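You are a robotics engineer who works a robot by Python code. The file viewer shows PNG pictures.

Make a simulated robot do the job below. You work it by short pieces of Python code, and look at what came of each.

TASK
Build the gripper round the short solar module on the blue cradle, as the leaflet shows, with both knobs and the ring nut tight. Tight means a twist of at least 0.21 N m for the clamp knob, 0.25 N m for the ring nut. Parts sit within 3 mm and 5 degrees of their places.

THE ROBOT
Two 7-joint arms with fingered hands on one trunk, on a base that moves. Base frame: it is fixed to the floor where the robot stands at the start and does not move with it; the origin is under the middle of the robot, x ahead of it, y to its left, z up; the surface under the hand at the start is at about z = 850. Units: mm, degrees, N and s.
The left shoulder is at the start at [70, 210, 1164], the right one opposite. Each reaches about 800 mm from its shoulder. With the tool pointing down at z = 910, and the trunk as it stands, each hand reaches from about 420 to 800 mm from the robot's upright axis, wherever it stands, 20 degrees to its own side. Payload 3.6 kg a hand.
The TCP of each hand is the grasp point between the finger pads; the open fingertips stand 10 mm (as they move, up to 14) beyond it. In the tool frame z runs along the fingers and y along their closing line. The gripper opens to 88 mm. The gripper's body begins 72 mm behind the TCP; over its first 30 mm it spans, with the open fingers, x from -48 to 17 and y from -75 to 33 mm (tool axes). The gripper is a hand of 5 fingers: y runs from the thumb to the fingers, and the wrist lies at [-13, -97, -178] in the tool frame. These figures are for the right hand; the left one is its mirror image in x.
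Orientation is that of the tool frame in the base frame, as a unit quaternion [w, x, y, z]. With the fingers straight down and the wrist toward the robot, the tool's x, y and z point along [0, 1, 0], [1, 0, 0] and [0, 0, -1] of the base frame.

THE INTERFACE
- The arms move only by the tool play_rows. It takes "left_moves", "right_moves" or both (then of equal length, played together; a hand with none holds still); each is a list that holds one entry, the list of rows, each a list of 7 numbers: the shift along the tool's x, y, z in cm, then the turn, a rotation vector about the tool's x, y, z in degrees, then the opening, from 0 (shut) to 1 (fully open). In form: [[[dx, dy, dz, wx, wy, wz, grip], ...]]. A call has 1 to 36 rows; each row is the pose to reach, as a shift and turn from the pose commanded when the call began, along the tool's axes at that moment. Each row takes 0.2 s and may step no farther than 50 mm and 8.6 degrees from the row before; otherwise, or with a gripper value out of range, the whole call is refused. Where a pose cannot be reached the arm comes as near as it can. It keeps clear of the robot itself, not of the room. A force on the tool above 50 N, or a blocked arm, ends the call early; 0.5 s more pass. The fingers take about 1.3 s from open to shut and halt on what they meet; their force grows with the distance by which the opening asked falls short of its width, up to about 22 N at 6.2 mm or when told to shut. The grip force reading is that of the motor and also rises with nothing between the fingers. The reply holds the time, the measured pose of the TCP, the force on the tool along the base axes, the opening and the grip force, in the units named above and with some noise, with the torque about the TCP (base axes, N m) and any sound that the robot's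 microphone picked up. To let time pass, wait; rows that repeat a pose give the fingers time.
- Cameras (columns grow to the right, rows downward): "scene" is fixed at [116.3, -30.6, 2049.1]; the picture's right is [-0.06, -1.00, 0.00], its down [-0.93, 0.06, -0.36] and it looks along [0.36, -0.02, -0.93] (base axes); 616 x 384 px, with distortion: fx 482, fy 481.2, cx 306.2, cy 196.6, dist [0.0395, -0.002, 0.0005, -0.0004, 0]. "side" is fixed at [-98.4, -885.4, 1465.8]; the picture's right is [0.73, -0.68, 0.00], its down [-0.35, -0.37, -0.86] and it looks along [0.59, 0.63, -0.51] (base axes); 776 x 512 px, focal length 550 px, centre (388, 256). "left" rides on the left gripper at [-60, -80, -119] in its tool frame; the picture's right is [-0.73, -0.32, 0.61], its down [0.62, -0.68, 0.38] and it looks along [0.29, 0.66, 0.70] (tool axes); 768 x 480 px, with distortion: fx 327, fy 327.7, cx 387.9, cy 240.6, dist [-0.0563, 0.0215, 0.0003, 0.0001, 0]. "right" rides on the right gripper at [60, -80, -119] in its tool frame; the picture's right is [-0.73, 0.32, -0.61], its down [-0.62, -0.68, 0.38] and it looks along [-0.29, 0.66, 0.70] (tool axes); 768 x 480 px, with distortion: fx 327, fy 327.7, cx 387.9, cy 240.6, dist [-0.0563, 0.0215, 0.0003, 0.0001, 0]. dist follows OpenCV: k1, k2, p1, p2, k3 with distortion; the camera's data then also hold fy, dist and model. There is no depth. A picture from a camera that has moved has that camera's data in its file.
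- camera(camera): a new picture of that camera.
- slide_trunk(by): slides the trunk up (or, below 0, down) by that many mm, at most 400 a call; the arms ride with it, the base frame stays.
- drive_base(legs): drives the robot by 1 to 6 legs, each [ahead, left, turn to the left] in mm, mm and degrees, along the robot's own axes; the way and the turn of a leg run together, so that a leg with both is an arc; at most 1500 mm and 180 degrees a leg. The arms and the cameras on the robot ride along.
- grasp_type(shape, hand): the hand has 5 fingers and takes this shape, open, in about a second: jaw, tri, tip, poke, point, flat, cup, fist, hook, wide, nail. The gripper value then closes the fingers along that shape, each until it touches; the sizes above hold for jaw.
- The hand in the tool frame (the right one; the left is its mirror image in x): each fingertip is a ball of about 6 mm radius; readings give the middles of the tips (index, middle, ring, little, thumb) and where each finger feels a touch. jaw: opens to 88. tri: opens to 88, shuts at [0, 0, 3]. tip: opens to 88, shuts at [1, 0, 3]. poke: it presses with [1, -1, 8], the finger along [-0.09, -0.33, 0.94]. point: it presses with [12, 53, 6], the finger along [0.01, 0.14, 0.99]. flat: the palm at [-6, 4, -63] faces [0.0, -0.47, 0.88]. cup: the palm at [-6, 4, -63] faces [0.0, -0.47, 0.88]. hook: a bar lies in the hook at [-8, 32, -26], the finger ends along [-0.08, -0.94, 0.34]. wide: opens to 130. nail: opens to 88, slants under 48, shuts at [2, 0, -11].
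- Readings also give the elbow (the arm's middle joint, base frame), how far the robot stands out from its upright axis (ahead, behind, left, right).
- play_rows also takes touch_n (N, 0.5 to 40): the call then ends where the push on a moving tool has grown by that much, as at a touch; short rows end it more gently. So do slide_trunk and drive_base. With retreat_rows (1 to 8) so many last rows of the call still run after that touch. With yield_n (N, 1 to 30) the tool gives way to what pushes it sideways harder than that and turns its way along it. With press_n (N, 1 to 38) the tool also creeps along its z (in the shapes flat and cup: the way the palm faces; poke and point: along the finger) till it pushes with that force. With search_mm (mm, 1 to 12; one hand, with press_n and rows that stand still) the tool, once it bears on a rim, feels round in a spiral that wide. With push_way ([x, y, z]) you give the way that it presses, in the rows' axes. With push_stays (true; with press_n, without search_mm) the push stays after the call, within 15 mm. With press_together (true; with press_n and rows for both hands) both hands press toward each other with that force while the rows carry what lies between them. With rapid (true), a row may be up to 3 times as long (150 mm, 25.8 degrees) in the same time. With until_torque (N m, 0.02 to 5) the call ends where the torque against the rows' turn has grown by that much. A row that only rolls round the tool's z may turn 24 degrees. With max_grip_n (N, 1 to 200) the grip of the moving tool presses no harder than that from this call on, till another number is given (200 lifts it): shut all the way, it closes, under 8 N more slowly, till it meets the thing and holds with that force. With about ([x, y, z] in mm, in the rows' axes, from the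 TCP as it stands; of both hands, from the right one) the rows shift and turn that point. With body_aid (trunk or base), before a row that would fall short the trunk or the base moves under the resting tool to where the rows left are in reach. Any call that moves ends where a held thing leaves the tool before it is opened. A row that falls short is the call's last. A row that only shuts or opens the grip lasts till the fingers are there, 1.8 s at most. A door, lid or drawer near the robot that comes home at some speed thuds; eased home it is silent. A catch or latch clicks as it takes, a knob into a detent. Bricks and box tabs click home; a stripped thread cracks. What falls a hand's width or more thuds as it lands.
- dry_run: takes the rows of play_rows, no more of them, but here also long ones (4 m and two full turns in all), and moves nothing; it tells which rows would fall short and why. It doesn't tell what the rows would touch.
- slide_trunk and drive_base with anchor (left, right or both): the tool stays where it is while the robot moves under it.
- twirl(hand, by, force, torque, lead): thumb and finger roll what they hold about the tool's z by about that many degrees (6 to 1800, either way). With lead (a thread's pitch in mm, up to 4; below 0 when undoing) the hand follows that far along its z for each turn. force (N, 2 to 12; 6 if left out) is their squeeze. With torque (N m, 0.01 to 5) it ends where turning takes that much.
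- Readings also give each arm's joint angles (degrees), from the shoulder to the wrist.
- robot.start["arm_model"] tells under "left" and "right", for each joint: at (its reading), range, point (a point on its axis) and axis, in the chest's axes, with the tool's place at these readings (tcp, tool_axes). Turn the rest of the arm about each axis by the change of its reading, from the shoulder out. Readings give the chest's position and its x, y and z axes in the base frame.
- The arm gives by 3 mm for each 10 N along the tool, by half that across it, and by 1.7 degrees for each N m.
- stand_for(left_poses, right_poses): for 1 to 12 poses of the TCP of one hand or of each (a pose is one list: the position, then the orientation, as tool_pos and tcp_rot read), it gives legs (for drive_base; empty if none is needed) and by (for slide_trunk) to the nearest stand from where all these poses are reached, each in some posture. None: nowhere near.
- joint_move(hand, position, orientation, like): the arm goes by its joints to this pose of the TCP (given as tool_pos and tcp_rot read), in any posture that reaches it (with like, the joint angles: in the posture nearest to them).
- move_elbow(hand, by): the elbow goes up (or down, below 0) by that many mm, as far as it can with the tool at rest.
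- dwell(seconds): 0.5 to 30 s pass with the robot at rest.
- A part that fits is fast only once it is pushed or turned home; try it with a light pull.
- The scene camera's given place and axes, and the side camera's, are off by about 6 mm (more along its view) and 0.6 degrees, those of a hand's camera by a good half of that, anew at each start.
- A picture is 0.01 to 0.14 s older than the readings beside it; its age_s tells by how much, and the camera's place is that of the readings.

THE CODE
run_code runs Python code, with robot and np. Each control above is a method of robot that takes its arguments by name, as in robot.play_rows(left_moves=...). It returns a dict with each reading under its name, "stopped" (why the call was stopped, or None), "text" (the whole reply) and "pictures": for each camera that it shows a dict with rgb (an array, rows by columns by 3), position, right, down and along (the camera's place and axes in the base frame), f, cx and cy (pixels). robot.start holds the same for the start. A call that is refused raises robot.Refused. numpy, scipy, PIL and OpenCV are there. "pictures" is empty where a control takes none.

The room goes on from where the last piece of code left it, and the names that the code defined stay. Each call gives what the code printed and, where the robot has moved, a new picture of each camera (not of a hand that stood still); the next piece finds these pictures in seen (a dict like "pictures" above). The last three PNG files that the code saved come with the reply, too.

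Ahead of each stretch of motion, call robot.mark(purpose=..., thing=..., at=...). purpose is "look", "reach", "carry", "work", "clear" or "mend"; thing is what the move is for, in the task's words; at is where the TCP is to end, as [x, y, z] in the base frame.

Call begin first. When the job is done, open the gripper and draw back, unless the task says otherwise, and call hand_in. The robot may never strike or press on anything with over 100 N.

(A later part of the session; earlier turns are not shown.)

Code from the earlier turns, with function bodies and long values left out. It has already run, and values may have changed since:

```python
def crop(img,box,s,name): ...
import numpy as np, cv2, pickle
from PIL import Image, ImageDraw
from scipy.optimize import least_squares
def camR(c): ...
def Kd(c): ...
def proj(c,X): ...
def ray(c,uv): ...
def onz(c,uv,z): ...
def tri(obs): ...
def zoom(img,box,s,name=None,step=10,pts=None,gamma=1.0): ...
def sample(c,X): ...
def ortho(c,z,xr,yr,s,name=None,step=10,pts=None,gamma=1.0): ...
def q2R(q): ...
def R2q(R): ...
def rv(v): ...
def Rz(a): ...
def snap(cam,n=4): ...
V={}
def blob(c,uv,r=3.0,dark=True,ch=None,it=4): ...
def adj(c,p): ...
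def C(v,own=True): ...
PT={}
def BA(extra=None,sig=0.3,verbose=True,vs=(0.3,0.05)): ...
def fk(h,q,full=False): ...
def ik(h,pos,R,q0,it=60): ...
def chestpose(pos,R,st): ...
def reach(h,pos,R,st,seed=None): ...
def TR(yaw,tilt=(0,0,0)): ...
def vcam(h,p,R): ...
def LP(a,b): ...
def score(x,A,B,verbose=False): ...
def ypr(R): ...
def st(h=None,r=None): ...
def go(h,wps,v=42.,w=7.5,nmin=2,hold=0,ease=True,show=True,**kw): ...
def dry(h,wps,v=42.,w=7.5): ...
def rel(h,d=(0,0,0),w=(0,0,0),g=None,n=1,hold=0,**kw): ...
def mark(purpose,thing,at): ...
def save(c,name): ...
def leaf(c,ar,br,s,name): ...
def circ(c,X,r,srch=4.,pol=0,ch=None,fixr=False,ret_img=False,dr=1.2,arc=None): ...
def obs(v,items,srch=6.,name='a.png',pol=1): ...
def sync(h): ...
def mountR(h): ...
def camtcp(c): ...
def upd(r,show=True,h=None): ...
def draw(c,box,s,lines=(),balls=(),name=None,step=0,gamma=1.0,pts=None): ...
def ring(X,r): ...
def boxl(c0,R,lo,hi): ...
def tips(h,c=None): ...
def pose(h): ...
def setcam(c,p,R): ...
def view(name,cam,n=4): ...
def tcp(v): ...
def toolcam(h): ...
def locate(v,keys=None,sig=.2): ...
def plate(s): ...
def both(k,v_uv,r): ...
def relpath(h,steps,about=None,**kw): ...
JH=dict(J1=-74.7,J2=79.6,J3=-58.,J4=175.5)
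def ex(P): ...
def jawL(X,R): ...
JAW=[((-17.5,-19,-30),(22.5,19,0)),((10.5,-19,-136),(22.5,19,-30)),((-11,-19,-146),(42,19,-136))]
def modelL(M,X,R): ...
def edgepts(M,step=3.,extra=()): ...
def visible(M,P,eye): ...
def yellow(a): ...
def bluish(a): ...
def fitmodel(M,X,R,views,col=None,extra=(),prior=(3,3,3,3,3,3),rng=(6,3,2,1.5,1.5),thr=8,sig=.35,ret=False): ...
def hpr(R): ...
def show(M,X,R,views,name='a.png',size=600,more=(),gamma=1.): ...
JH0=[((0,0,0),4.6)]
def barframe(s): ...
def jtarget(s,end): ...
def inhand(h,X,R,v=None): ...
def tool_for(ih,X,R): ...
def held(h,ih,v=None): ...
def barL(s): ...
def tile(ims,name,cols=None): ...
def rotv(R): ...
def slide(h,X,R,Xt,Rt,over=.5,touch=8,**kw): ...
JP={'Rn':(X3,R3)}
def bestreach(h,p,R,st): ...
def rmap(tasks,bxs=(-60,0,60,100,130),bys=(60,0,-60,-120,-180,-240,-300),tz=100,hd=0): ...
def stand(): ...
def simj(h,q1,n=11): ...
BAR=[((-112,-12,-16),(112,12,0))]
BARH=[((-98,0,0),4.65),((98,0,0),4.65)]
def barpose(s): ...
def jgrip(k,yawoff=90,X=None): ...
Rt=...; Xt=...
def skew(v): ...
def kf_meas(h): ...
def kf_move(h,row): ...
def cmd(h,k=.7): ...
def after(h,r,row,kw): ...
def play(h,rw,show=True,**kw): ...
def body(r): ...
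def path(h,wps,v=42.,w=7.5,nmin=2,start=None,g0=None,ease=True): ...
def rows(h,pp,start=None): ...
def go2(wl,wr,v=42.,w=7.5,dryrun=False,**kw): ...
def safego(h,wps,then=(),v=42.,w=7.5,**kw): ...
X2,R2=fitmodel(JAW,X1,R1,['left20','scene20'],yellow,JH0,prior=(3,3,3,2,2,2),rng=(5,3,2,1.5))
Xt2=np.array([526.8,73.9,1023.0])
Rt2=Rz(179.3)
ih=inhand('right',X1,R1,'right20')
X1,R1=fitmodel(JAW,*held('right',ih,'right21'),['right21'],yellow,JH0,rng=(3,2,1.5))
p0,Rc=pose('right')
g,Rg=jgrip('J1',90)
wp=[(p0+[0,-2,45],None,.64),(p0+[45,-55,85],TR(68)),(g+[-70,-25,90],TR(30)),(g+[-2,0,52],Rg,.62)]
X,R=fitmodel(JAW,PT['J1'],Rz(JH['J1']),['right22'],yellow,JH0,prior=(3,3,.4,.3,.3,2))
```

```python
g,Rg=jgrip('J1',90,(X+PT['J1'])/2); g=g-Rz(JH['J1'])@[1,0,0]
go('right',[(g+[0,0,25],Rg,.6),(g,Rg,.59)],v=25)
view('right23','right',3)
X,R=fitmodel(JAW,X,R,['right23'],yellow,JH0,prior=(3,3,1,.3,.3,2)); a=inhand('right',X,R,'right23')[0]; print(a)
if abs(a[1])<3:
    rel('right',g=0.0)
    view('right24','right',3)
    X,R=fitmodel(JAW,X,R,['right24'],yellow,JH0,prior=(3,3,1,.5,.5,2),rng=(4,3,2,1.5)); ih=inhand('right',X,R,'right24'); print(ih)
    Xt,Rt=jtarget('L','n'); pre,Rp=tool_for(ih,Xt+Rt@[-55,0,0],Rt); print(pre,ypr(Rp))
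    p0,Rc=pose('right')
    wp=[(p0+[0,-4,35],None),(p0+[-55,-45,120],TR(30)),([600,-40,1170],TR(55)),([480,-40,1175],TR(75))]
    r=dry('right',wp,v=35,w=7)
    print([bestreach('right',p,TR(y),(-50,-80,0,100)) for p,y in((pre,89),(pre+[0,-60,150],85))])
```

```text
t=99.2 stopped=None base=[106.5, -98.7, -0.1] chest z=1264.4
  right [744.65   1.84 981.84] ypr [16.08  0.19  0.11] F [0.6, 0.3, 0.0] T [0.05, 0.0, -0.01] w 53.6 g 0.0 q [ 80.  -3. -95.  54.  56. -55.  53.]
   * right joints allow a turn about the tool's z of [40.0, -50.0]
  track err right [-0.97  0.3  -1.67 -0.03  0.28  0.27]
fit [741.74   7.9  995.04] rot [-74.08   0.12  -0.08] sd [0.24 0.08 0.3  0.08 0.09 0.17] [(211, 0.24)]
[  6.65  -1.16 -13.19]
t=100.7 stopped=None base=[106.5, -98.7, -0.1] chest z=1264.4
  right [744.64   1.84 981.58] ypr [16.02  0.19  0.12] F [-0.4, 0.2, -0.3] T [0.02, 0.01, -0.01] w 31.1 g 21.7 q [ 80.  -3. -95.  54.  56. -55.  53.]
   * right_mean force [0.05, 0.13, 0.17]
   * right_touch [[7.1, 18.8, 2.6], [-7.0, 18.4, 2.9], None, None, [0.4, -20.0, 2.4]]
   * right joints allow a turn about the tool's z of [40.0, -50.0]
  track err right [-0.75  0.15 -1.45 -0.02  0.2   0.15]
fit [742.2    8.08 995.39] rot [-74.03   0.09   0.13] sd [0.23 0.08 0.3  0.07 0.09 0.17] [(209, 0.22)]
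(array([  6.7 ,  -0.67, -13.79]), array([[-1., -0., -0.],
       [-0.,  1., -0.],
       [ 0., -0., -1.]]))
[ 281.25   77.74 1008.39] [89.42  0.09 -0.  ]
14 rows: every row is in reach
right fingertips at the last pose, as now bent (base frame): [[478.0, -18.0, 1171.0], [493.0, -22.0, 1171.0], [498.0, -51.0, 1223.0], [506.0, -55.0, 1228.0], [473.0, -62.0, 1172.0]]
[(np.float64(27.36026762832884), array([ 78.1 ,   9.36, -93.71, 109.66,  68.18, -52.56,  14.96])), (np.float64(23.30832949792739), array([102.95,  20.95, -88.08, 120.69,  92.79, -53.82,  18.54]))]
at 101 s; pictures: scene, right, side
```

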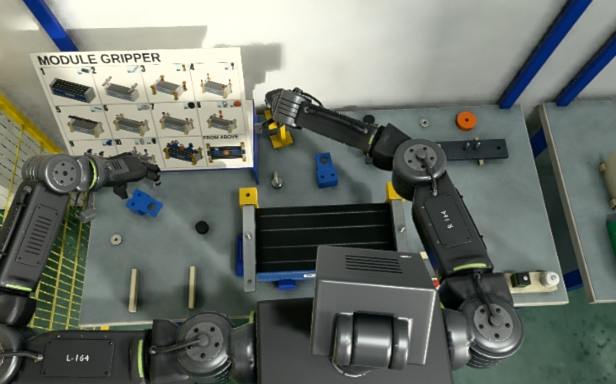

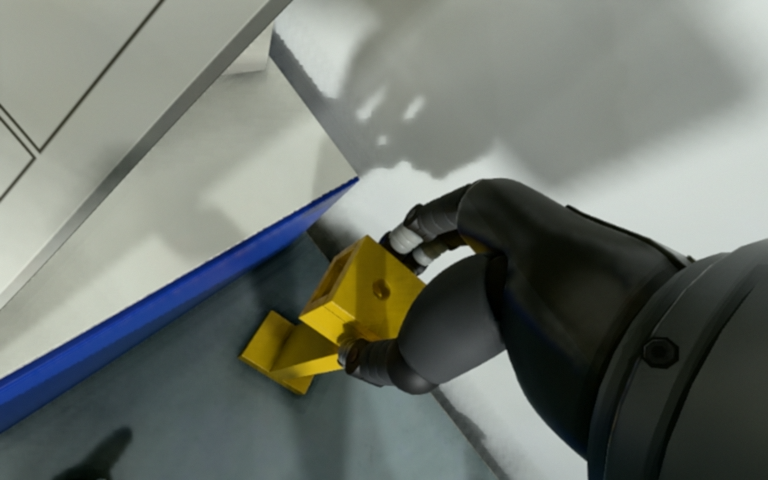

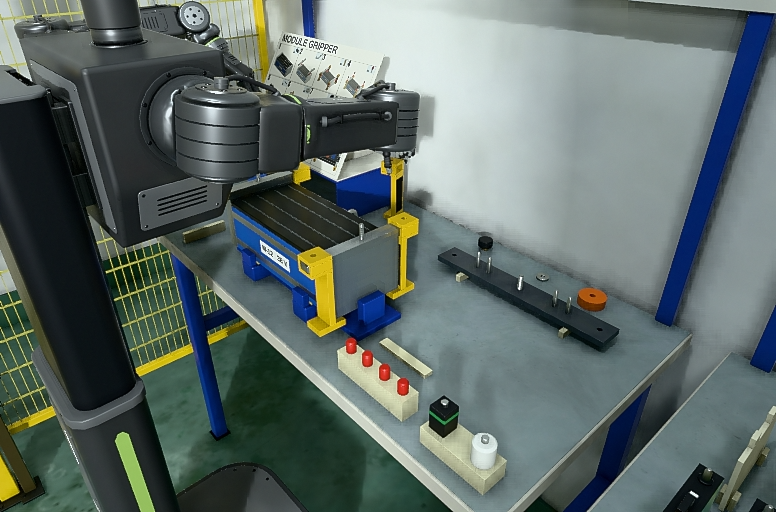

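```python
mark('carry','jaw',pre+Rt@[55,0,0])
go('right',wp,v=38,w=7.5)
body(robot.drive_base(legs=[[-157,19,0]]))
wp=[([283,0,1150],TR(84)),(pre+[-8,-40,65],Rp),(pre+[-4,-8,12],Rp),(pre,Rp)]
safego('right',wp,[(pre+[55,0,0],Rp)],v=35,w=7)
view('right25','right',4);view('side25','side',4);view('scene25','scene',4);view('left25','left',4)
```

```text
t=103.9 stopped=None base=[106.5, -98.7, -0.1] chest z=1265.6
  right [ 480.96  -39.44 1176.88] ypr [74.65 -0.18 -0.39] F [0.0, -0.2, -2.3] T [-0.02, 0.02, 0.0] w 28.8 g 21.8 q [ 95.  27. -78. 121.  88. -65.  22.]
   * right_touch [[7.6, 17.3, 3.1], [-8.6, 17.9, 3.4], None, None, [-1.0, -20.4, 1.3]]
   * right joints allow a turn about the tool's z of [130.0, -80.0]
  track err right [ 0.96  0.45  2.45  0.06 -0.38 -0.31]
t=105.8 stopped=None base=[-50.7, -81.3, -0.2] chest z=1265.0
  left [ 360.78  301.85 1111.21] ypr [-60.19  -0.36   0.37] F [0.5, 0.3, -0.3] T [-0.02, -0.02, 0.01] w 44.2 g 0.0 q [ 81.  93. -77. 108. 119. -68. -50.]
  right [ 321.61  -20.31 1177.85] ypr [74.79 -0.04 -0.13] F [0.2, -0.3, -3.5] T [-0.02, 0.0, 0.01] w 28.6 g 21.8 q [ 95.  27. -78. 121.  88. -65.  22.]
   * right_touch [[6.8, 17.8, 3.0], [-7.5, 17.7, 3.1], None, None, [-0.5, -19.5, 2.6]]
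t=108.1 stopped=None base=[-50.7, -81.4, -0.3] chest z=1264.8
  right [ 282.39   79.97 1009.64] ypr [89.51  0.    0.17] F [0.5, -0.7, -3.5] T [0.0, -0.02, 0.02] w 28.6 g 22.1 q [ 78.   9. -94. 110.  68. -52.  14.]
   * right_touch [[7.2, 17.7, 1.9], [-7.3, 18.6, 3.2], None, None, [-0.2, -19.1, 1.7]]
   * right joints allow a turn about the tool's z of [90.0, -100.0]
  track err right [1.14 2.23 1.98 0.09 0.18 0.09]
at 108 s; pictures: scene, right, left, side
```

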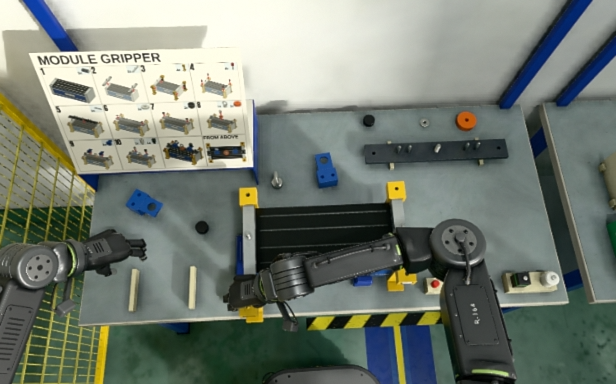

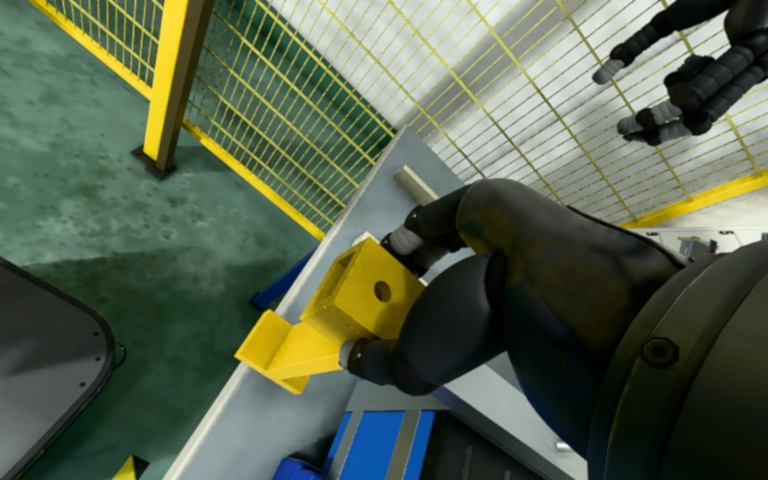

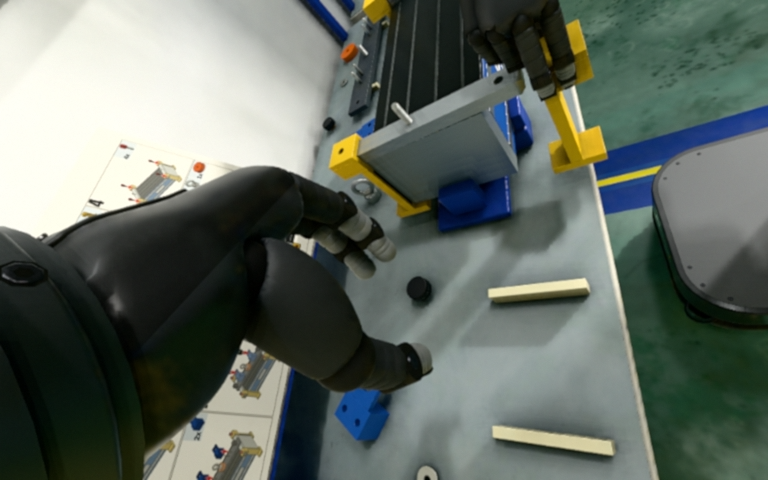

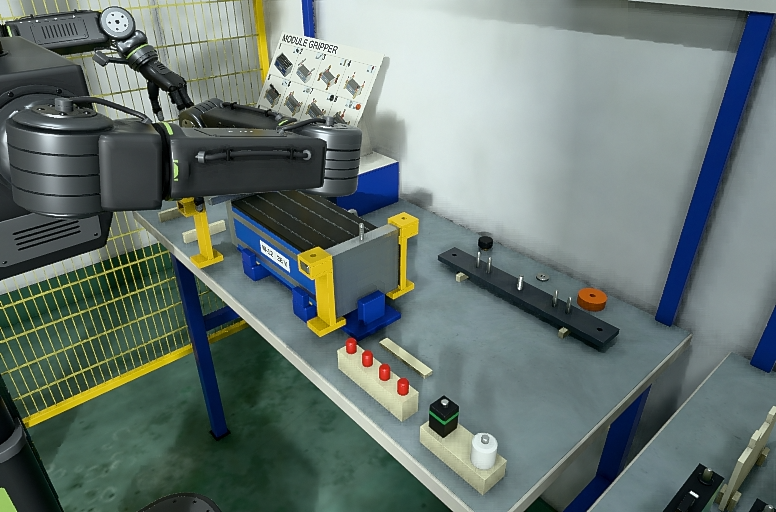

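```python
X1,R1=fitmodel(JAW,*held('right',ih,'right25'),['right25'],yellow,JH0,prior=(3,3,3,3,3,3),rng=(5,3,2,1.5))
Xb,Rb=fitmodel(BAR,*barpose('L'),['right25'],None,[],prior=(.5,1.5,1,.1,.1,.15),rng=(5,3,2,1.5)); print('near hole',Xb+Rb@[-98,0,0])
X2,R2=fitmodel(JAW,X1,R1,['left25','side25','scene25'],yellow,JH0,prior=(3,3,3,.5,.5,.5),rng=(5,3,2,1.5))
Xb2,Rb2=fitmodel(BAR,*barpose('L'),['left25'],None,BARH,prior=(1.5,1.5,1,.1,.1,.2),rng=(4,2,1.5)); print(Xb2+Rb2@[-98,0,0],circ(C('left25'),PT['BLn'],4.65,4,1))
print('target',Xt+Rt@[-55,0,0])
tile([draw(C('right25'),(220,220,600,480),3,modelL(BAR,Xb,Rb)+modelL(JAW,X1,R1)+[ring(Xb,3.5)]),draw(C('left25'),(430,0,620,190),4,modelL(JAW,X2,R2)+modelL(BAR,Xb2,Rb2))],'a.png')
```

```text
fit [ 276.78   79.02 1023.26] rot [-1.34  0.1   1.58] sd [0.14 0.22 0.32 0.08 0.07 0.25] [(202, 0.31)]
fit [ 427.35   74.74 1015.59] rot [-0.57  0.01 -0.01] sd [0.5  0.5  0.88 0.1  0.1  0.13] [(28, 0.22)]
near hole [ 329.36   75.72 1015.57]
fit [ 277.33   77.84 1023.64] rot [-1.38 -0.02  1.51] sd [0.09 0.24 0.16 0.12 0.06 0.2 ] [(210, 0.35), (225, 0.31), (139, 0.53)]
fit [ 427.76   74.2  1015.91] rot [-0.56 -0.01  0.03] sd [0.35 0.83 0.65 0.1  0.09 0.15] [(117, 0.55)]
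[ 329.76   75.15 1015.96] (array([ 330.47,   74.14, 1015.18]), np.float64(4.20798908180997), np.float64(0.15139263586551116), array([497.8 ,  79.72]))
target [ 274.54   77.16 1022.18]
at 108 s; pictures: a.png
```

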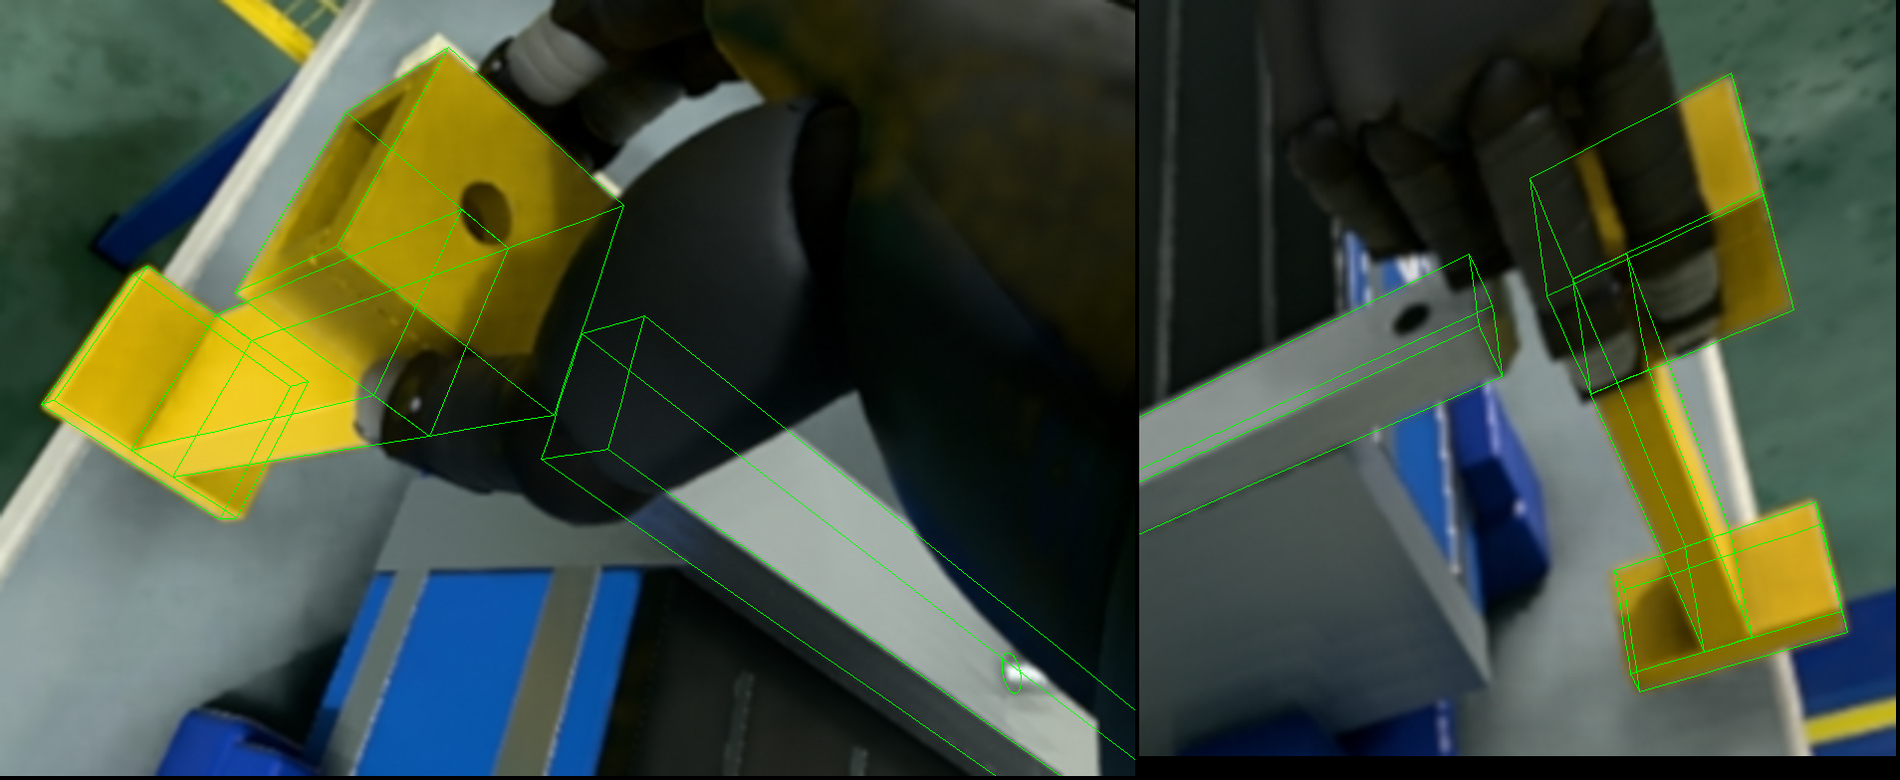

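```python
Xt2=X1+[52.8,-3.2,-.9]; Rt2=Rz(-.6)
ih=inhand('right',X1,R1,'right25')
mark('work','jaw',tool_for(ih,Xt2,Rt2)[0])
slide('right',X1,R1,Xt2,Rt2,over=.8)
view('right26','right',4);view('left26','left',4);view('side26','side',4);view('scene26','scene',4)
X1,R1=fitmodel(JAW,*held('right',ih,'right26'),['right26'],yellow,JH0,rng=(4,3,2,1.5))
X3,R3=fitmodel(JAW,X1,R1,['left26','side26'],yellow,JH0,prior=(3,3,3,.5,.5,.5),rng=(4,3,2,1.5)); print(Xt2)
tile([draw(C('right26'),(220,200,450,400),4,modelL(JAW,X1,R1)),draw(C('left26'),(430,0,620,190),4,modelL(JAW,X3,R3))],'a.png')
```

```text
slide 52.830614651671034 [-0.03 -2.65 -0.9 ] [-0.09 -1.58  0.74]
t=111.1 stopped=None base=[-50.7, -81.4, -0.3] chest z=1265.5
  right [ 336.94   75.99 1007.82] ypr [90.07 -0.07 -1.54] F [-2.2, -0.4, 1.6] T [0.03, -0.01, -0.03] w 28.9 g 21.8 q [ 78.  10. -92. 101.  75. -51.   2.]
   * right_touch [[7.4, 18.4, 2.8], [-7.8, 18.4, 3.2], None, None, [-1.1, -19.9, 1.3]]
   * right joints allow a turn about the tool's z of [100.0, -80.0]
  track err right [ 1.62  0.22 -1.83  0.17 -0.03 -0.13]
fit [ 330.74   74.82 1021.89] rot [-0.61  0.18  0.29] sd [0.17 0.27 0.35 0.09 0.07 0.27] [(186, 0.3)]
fit [ 329.42   75.25 1022.31] rot [-0.83 -0.19  0.07] sd [0.14 0.3  0.21 0.15 0.09 0.23] [(199, 0.27), (170, 0.29)]
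[ 329.58   75.82 1022.36]
at 111 s; pictures: scene, right, side, a.png
```

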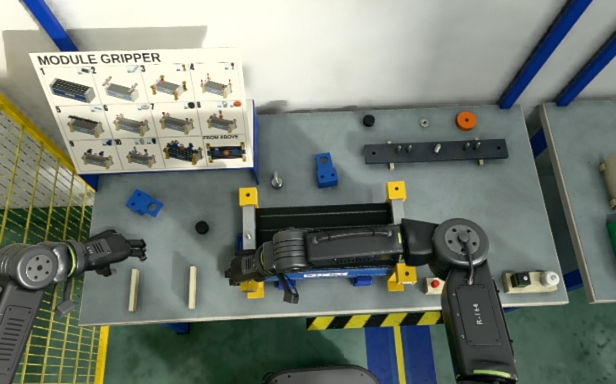

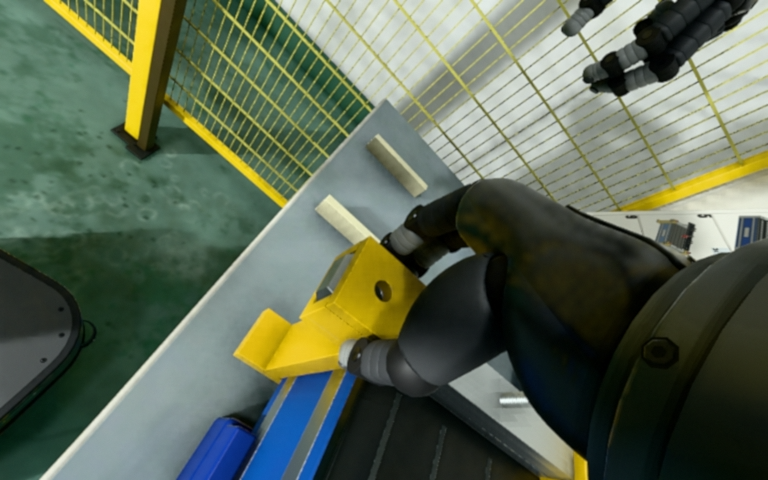

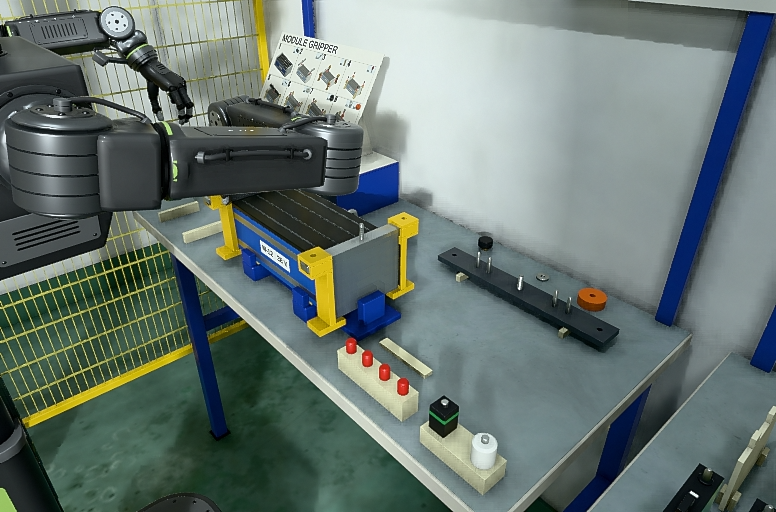

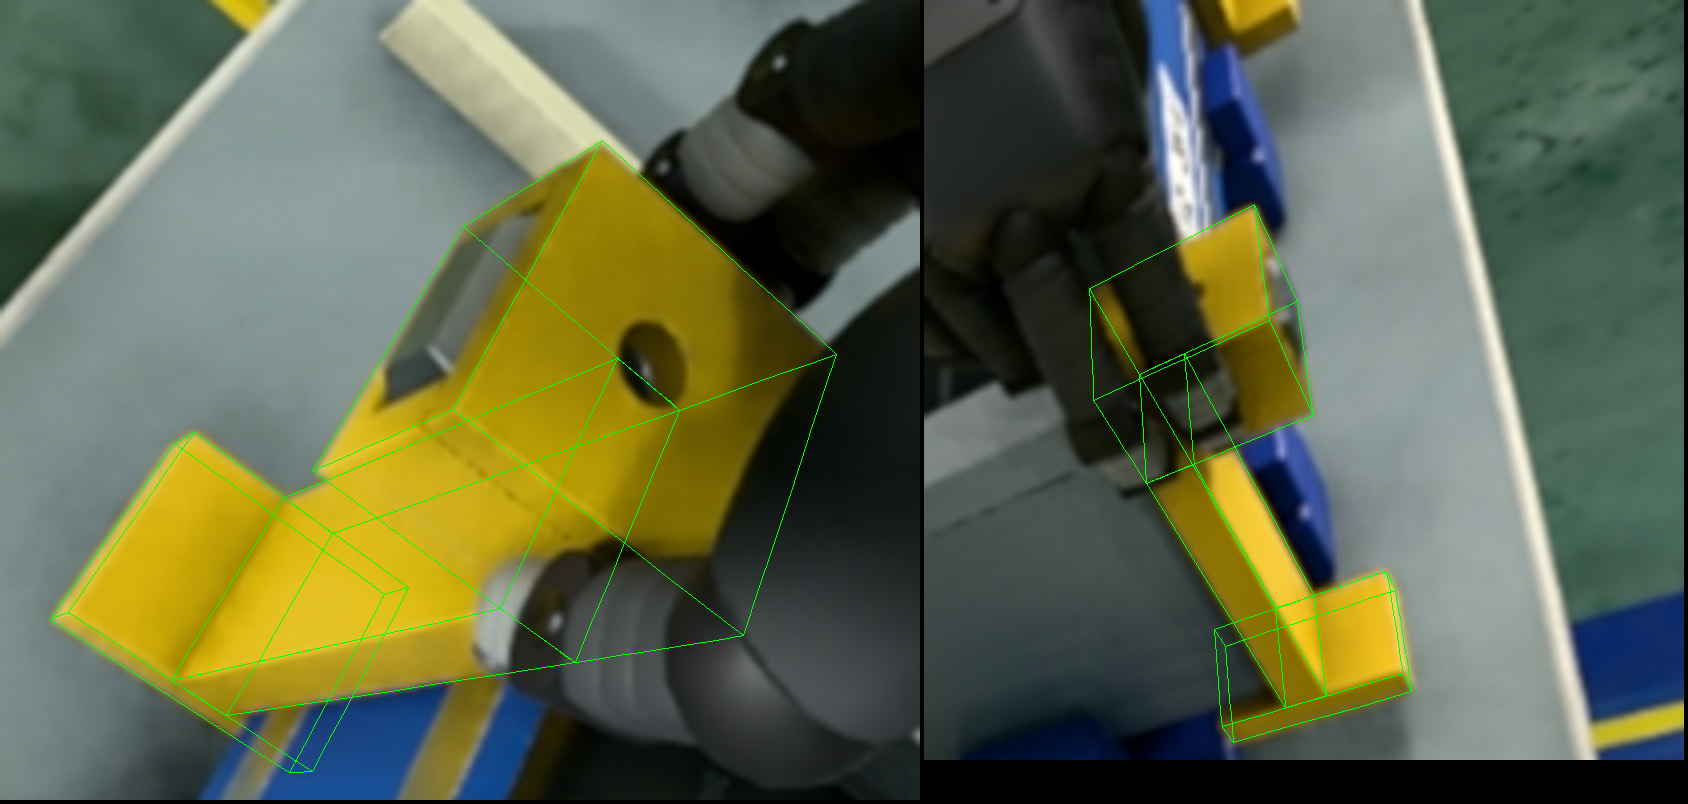

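```python
def red(a): return (a[...,0]>1.8*a[...,1]+10)&(a[...,0]>1.8*a[...,2]+10)
ims=[]
for v in('right10','right6','right2','side2'):
    ims.append(ortho(C(v),904,(295,350),(-490,-330),5.5,step=10))
tile(ims,'a.png',2)
tile([zoom(V['right10'],(110,360,230,480),6),zoom(V['side2'],(330,325,430,425),7.2)],'b.png')
```

```text
at 111 s; pictures: a.png, b.png
```

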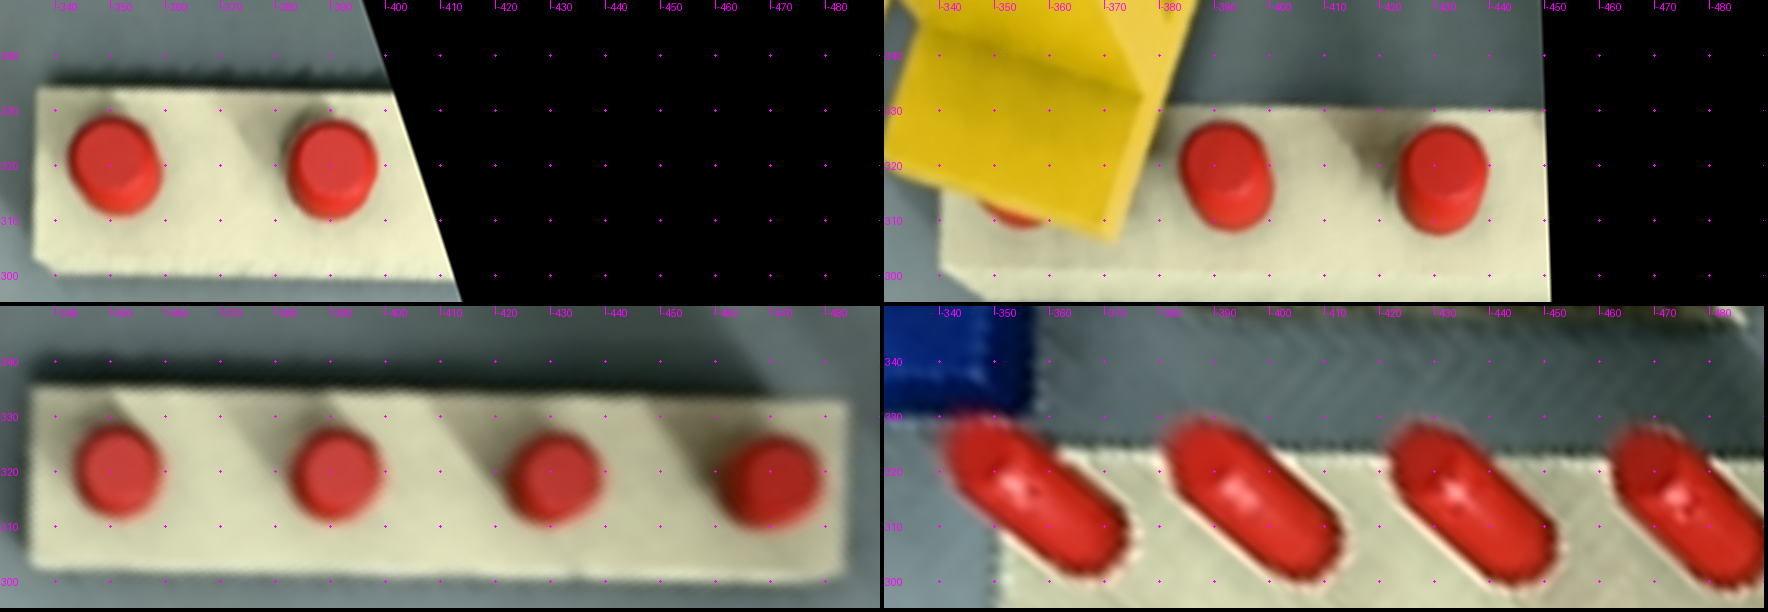

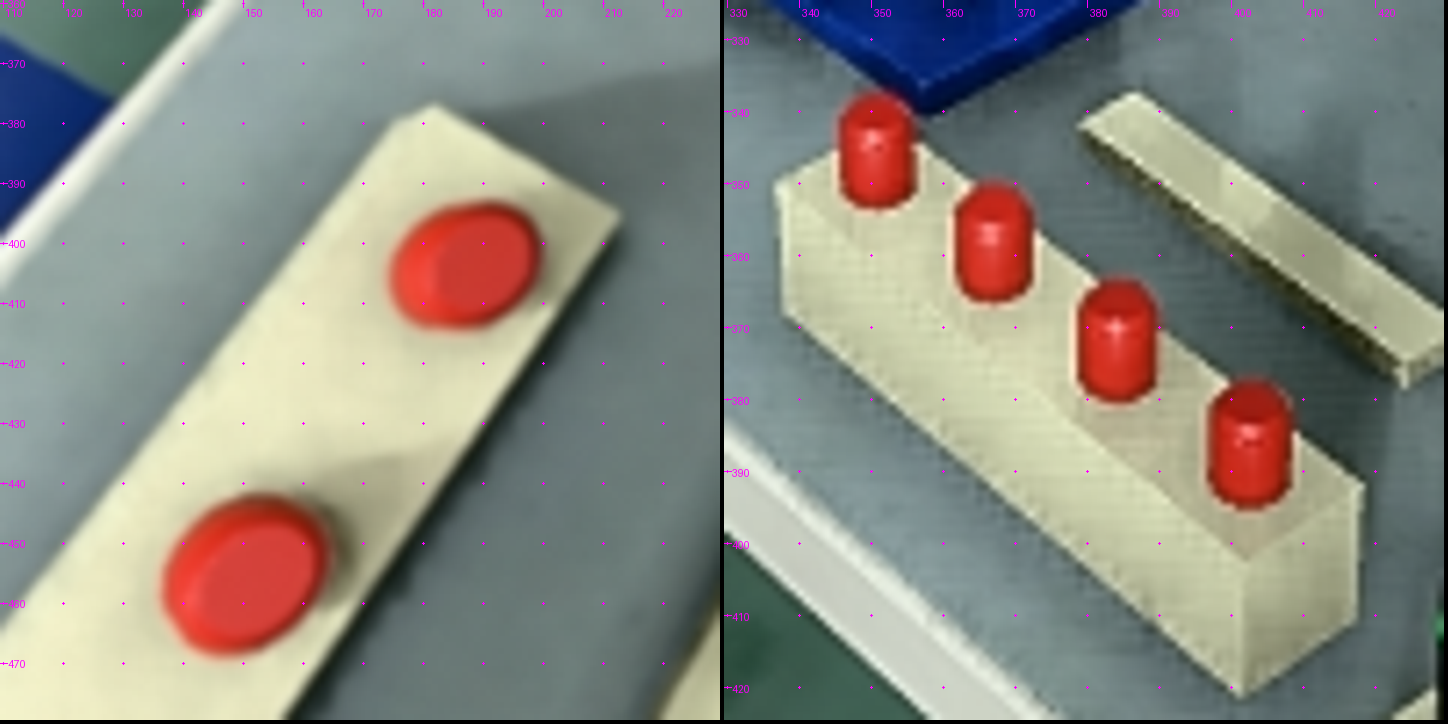

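```python
lib12=r'''
def cylpts(cy,eye,n=36):
    "edge points and tangents of coaxial cylinders (r,z0,z1) as seen from eye (object frame)"
    P=[];T=[]
    D=np.hypot(*eye[:2]); a0=np.arctan2(eye[1],eye[0])
    for r,z0,z1 in cy:
        da=np.arccos(min(1,r/D)); t=np.linspace(0,2*np.pi,n,endpoint=False)
        for z in(z0,z1):
            P+=list(np.c_[r*np.cos(t),r*np.sin(t),z+0*t]);T+=list(np.c_[-np.sin(t),np.cos(t),0*t])
        if z1-z0>2.5 and D>r:
            for s in(-1,1):
                for z in np.linspace(z0+1,z1-1,max(2,int((z1-z0)/1.5))):
                    P.append([r*np.cos(a0+s*da),r*np.sin(a0+s*da),z]);T.append([0,0,1.])
    P=np.array(P);T=np.array(T); U=eye-P;U/=np.linalg.norm(U,axis=1)[:,None]; ok=np.ones(len(P),bool)
    s=np.arange(.4,90,.5); Q=P[:,None]+U[:,None]*s[None,:,None]; rr=np.hypot(Q[...,0],Q[...,1])
    for r,z0,z1 in cy: ok&=~((rr<r-.12)&(Q[...,2]>z0+.05)&(Q[...,2]<z1-.05)).any(1)
    return P[ok],T[ok]
def fitcyl(cy,X,R,views,col=None,prior=(3,3,3,3,3),rng=(6,4,3,2,1.5),thr=10,sig=.35,sel=None,quiet=False):
    X0=np.array(X,float); x=np.zeros(5); prior=np.array(prior,float); R0_=R.copy()
    ps=lambda x:(X0+x[:3],rv([x[3],x[4],0])@R0_)
    cams=[C(v) if isinstance(v,str) else v for v in views]
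    for rg in rng:
        X,R=ps(x); data=[]
        for c in cams:
            p,T=cylpts(cy,R.T@(c['position']-X))
            if sel is not None: m=sel(p); p=p[m];T=T[m]
            W=X+p@R.T; uv=proj(c,W); tt=proj(c,W+T@R.T*.3)-uv; tt/=np.linalg.norm(tt,axis=1)[:,None]; n=np.c_[-tt[:,1],tt[:,0]]
            k=rg if c['cam'] in('left','right') else max(1.2,rg*.45); s=np.arange(-k,k+.01,.25); img=np.asarray(c['rgb'],np.float32)
            def S(o):
                q=(uv[:,None]+n[:,None]*(s+o)[None,:,None]).astype(np.float32); return cv2.remap(img,q[...,0],q[...,1],cv2.INTER_LINEAR)
            G=np.linalg.norm(S(.7)-S(-.7),axis=-1)
            if col is not None: G=G*(col(S(1.8))|col(S(-1.8)))
            i=(G*np.exp(-(s/k)**2*.5)).argmax(1); mx=G[np.arange(len(i)),i]
            w=np.clip(G-.75*mx[:,None],0,None)*(np.abs(s[None]-s[i][:,None])<=1.3)+1e-9; e=(w*s).sum(1)/w.sum(1)
            good=(mx>thr)&(i>0)&(i<len(s)-1)
            data.append((c,p[good],n[good],(uv+n*e[:,None])[good],np.clip(mx[good]/40,.3,1)))
        def f(x):
            X,R=ps(x); r=[]
            for c,p,n,q,w in data:
                if len(p):
                    e=((proj(c,X+p@R.T)-q)*n).sum(1)/sig; cs=max(1.,rg*.9); r.append(w*.5*np.sign(e)*np.sqrt(cs*cs*np.log1p((e/cs)**2)))
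            return np.concatenate(r+[x/prior])
        o=least_squares(f,x); x=o.x
    X,R=ps(x); sd=np.sqrt(np.diag(np.linalg.inv(o.jac.T@o.jac)))
    if not quiet: print('cyl',X,'tilt',hpr(R)[1:],'sd',sd,[(len(p),round(float(np.median(np.abs(((proj(c,X+p@R.T)-q)*n).sum(1)))),2)) for c,p,n,q,w in data if len(p)])
    return X,R
def showc(items,views,name='a.png',size=600,more=(),gamma=.8,pad=.75):
    "items: list of (cyls,X,R)"
    ims=[]
    for v in views:
        c=C(v); W=np.concatenate([X+cylpts(cy,R.T@(c['position']-X),48)[0]@R.T for cy,X,R in items]); uv=proj(c,W); m=(uv.min(0)+uv.max(0))/2; k=(uv.max(0)-uv.min(0)).max()*pad+8
        im=draw(c,(m[0]-k,m[1]-k,m[0]+k,m[1]+k),size/2/k,list(more),gamma=gamma); d=ImageDraw.Draw(im); o=np.array([round(m[0]-k),round(m[1]-k)])
        for q in (uv-o+.5)*size/2/k: d.ellipse([q[0]-1,q[1]-1,q[0]+1,q[1]+1],fill=(0,255,0))
        ims.append(im)
    if name: tile(ims,name)
    return ims
I3=np.eye(3)
'''
open('lib.py','a').write(lib12); exec(lib12)
HEAD=[(8,-18,0)]
PIN=[]
for y,vs in((-350.8,['right10','right2','side2','scene2']),(-390.8,['right10','right6','right2','side2']),(-430.8,['right6','right2','side2','scene2']),(-470.8,['right2','side2','scene2'])):
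    PIN.append(fitcyl(HEAD,[321.3+(y+350.8)*.0175,y,905],I3,vs,red,prior=(2,2,2,.1,.1),rng=(3,2,1.5))[0])
showc([(HEAD,PIN[1],I3)],['right10','right6','side2'])
p0,Rc=pose('right')
mark('clear','jaw',p0+[0,0,55])
relpath('right',[([0,0,0],[0,0,0],.45),([0,0,0],[0,0,0],.62)],show=False)
g=PIN[0]+[0,0,-5]; Rg=TR(38)
wp=[(p0+[0,-2,45],None,.64),(p0+[-5,-90,72],TR(82),.55),([320,-290,1075],TR(58),.45),(g+[0,-12,110],TR(42),.38),(g+[0,0,40],Rg,.36)]
mark('reach','lock pin',g)
safego('right',wp,[(g,Rg)])
view('right27','right',4);view('side27','side',4);view('scene27','scene',4);view('left27','left',4)
X,_=fitcyl(HEAD,PIN[0],I3,['right27'],red,prior=(3,3,.3,.1,.1)); print(PIN[0])
showc([(HEAD,X,I3)],['right27'],'b.png')
```

```text
cyl [ 320.41 -350.83  905.77] tilt [ 0.01 -0.  ] sd [0.12 0.09 0.37 0.1  0.1 ] [(74, 0.33), (77, 0.35), (77, 0.31), (78, 0.11)]
cyl [ 320.01 -390.97  904.5 ] tilt [0. 0.] sd [0.1  0.08 0.34 0.1  0.1 ] [(69, 0.57), (72, 0.67), (78, 0.3), (77, 0.24)]
cyl [ 318.95 -431.61  905.22] tilt [0.01 0.01] sd [0.1  0.08 0.31 0.1  0.1 ] [(72, 0.32), (76, 0.21), (78, 0.24), (77, 0.2)]
cyl [ 318.35 -471.13  904.99] tilt [-0.01 -0.  ] sd [0.12 0.15 0.32 0.1  0.1 ] [(75, 0.14), (78, 0.25), (77, 0.12)]
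  track err right [ 1.04  0.34 -0.34  0.03 -0.03 -0.09]
t=117.7 stopped=None base=[-50.7, -81.4, -0.3] chest z=1263.7
  right [ 322.24 -352.19  938.88] ypr [38.25 -0.13 -0.08] F [0.0, -1.3, -0.6] T [-0.01, 0.02, 0.0] w 32.9 g 0.2 q [ 64.  88. -96. 130.  56. -30.  16.]
   * right joints allow a turn about the tool's z of [60.0, 0.0]
  track err right [ 1.92 -1.14 -2.01  0.03 -0.16  0.24]
cyl [ 320.05 -351.87  905.93] tilt [-0.  0.] sd [0.2  0.07 0.29 0.1  0.1 ] [(71, 0.26)]
[ 320.41 -350.83  905.77]
at 118 s; pictures: scene, right, side, a.png, b.png
```

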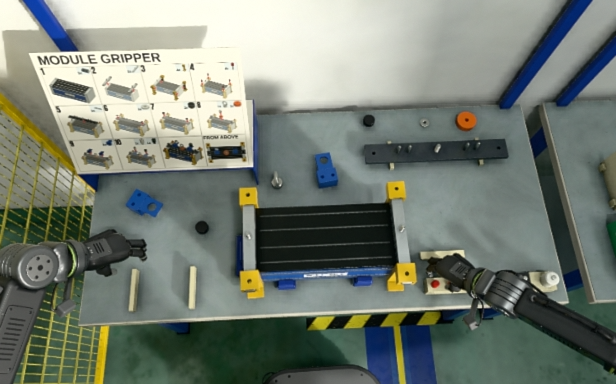

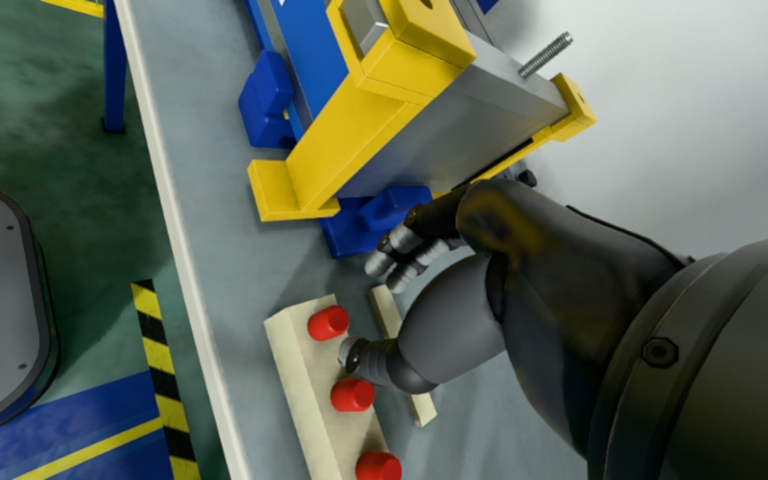

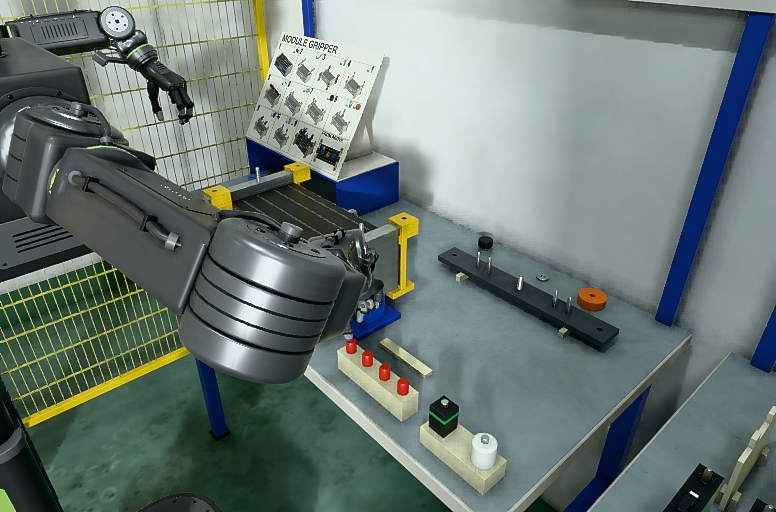

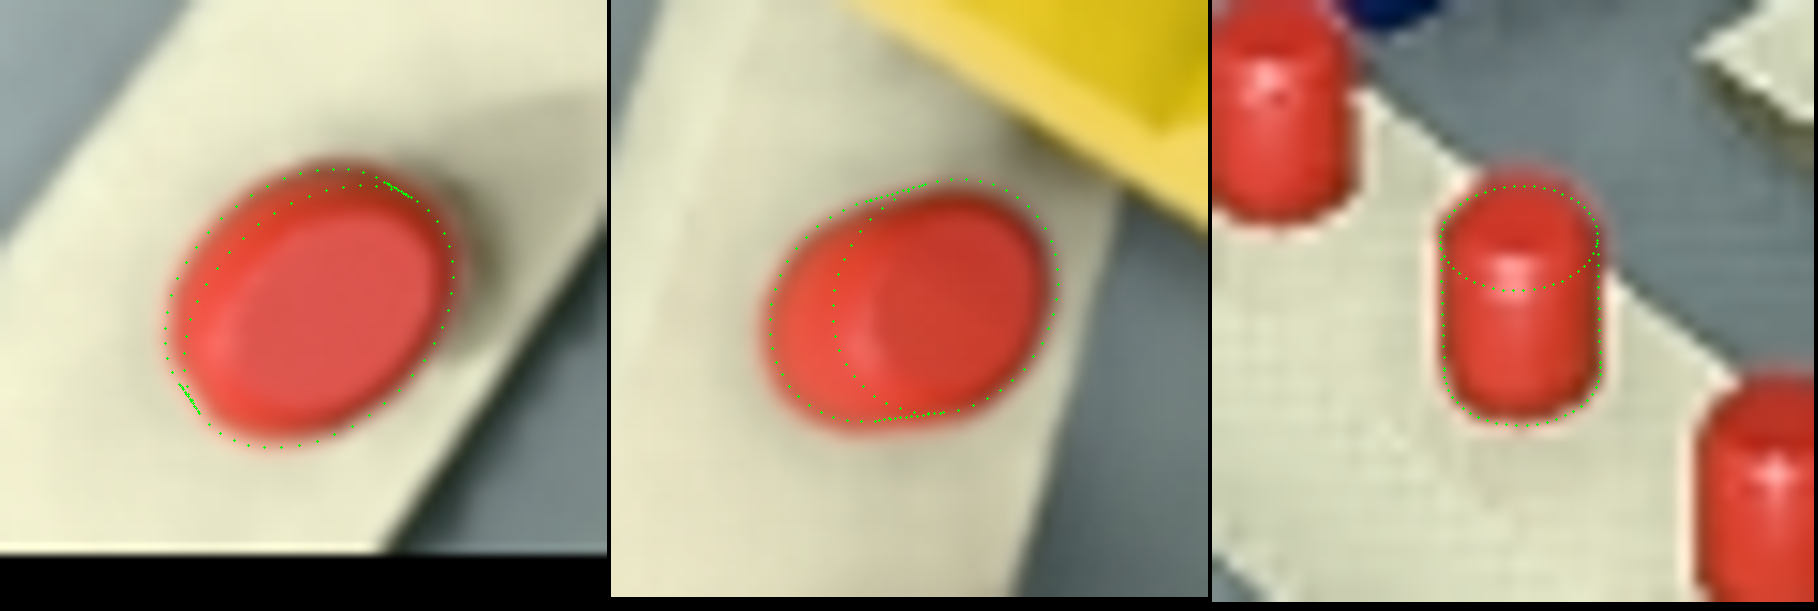

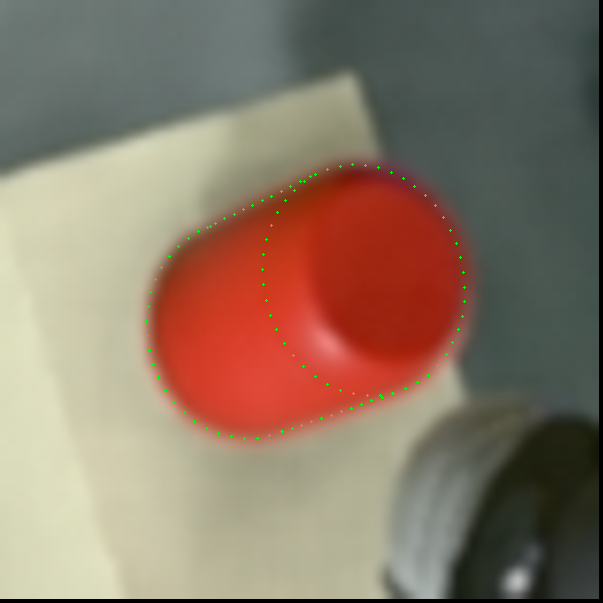

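```python
for k,(s,e) in dict(Rn=('R','n'),Rf=('R','f'),Ln=('L','n'),Lf=('L','f')).items():
    JP[k]=fitmodel(JAW,*jtarget(s,e),['side27','scene27']+(['left27'] if s=='L' else []),yellow,JH0,rng=(4,3,2,1.5))
    print(k,onz(C('scene27'),blob(V['scene27'],proj(C('scene27'),JP[k][0])[0],3),1022.4))
g=np.r_[(X*.7+PIN[0]*.3)[:2],901.]
go('right',[(g+[0,0,15],Rg,.34),(g,Rg,.33)],v=20)
view('right28','right',3)
X,_=fitcyl(HEAD,PIN[0],I3,['right28'],red,prior=(3,3,.3,.1,.1)); print(inhand('right',X,I3,'right28')[0])
rel('right',g=0.0,max_grip_n=14)
p0,Rc=pose('right')
mark('carry','lock pin',JP['Rn'][0]+[0,0,14])
rel('right',(0,0,48),n=3)
view('right29','right',3);view('side29','side',3)
zoom(V['right29'],(260,220,440,400),5,'a.png')
```

```text
fit [ 323.59 -259.78 1022.66] rot [-2.64  0.03 -0.  ] sd [0.6  0.64 2.68 0.22 0.21 0.73] [(215, 0.23)]
Rn [ 323.66 -260.05 1022.4 ]
fit [ 519.18 -263.93 1022.32] rot [177.79  -0.06   0.05] sd [0.28 0.21 0.23 0.25 0.27 0.59] [(200, 0.19), (110, 0.24)]
Rf [ 519.3  -263.82 1022.4 ]
fit [ 329.85   75.   1022.06] rot [ 0.42 -0.11 -0.05] sd [0.11 0.16 0.14 0.11 0.08 0.27] [(106, 0.19), (214, 0.4), (250, 0.3)]
Ln [ 329.21   75.1  1022.4 ]
fit [ 526.01   74.43 1021.76] rot [179.31   0.33   0.1 ] sd [0.19 0.16 0.14 0.17 0.22 0.43] [(107, 0.15), (116, 0.19), (192, 0.26)]
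Lf [ 524.97   73.7  1022.4 ]
t=118.8 stopped=None base=[-50.7, -81.4, -0.3] chest z=1263.7
  right [ 321.03 -353.25  900.11] ypr [38.32 -0.15 -0.08] F [-0.3, -0.5, 0.1] T [-0.03, 0.0, -0.01] w 30.2 g 0.1 q [ 59.  84. -98. 126.  47. -25.  22.]
   * right joints allow a turn about the tool's z of [60.0, 0.0]
  track err right [ 1.18 -2.02 -1.29  0.03 -0.2   0.37]
cyl [ 320.3  -352.8   905.89] tilt [ 0. -0.] sd [0.25 0.07 0.29 0.1  0.1 ] [(69, 0.36)]
[ 0.8  -0.27 -5.78]
t=120.5 stopped=None base=[-50.7, -81.4, -0.3] chest z=1263.7
  right [ 321.3  -353.25  900.23] ypr [38.27 -0.16 -0.09] F [-0.3, 0.2, 0.4] T [0.03, 0.04, 0.01] w 11.0 g 9.5 q [ 59.  84. -98. 126.  47. -25.  23.]
   * right_mean force [0.25, 0.09, 0.3]
   * right_touch [[7.9, 8.3, 3.1], [-3.8, 6.2, 3.3], None, None, [3.0, -7.6, 2.1]]
   * right joints allow a turn about the tool's z of [60.0, 0.0]
  track err right [ 0.86 -1.55 -0.82  0.02 -0.16  0.22]
t=121.7 stopped=None base=[-50.7, -81.4, -0.3] chest z=1263.7
  right [ 320.99 -352.52  948.53] ypr [38.26 -0.11 -0.1 ] F [0.8, 0.7, 1.0] T [0.02, -0.01, -0.03] w 10.9 g 10.1 q [ 63.  89. -94. 131.  58. -31.  15.]
   * right_touch [[5.9, 7.6, 3.3], [-3.8, 5.0, 4.4], None, None, [1.4, -7.7, 1.8]]
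   * right joints allow a turn about the tool's z of [60.0, 0.0]
  track err right [ 0.15 -0.48 -0.32 -0.03 -0.09  0.15]
at 122 s; pictures: scene, right, side, a.png
```

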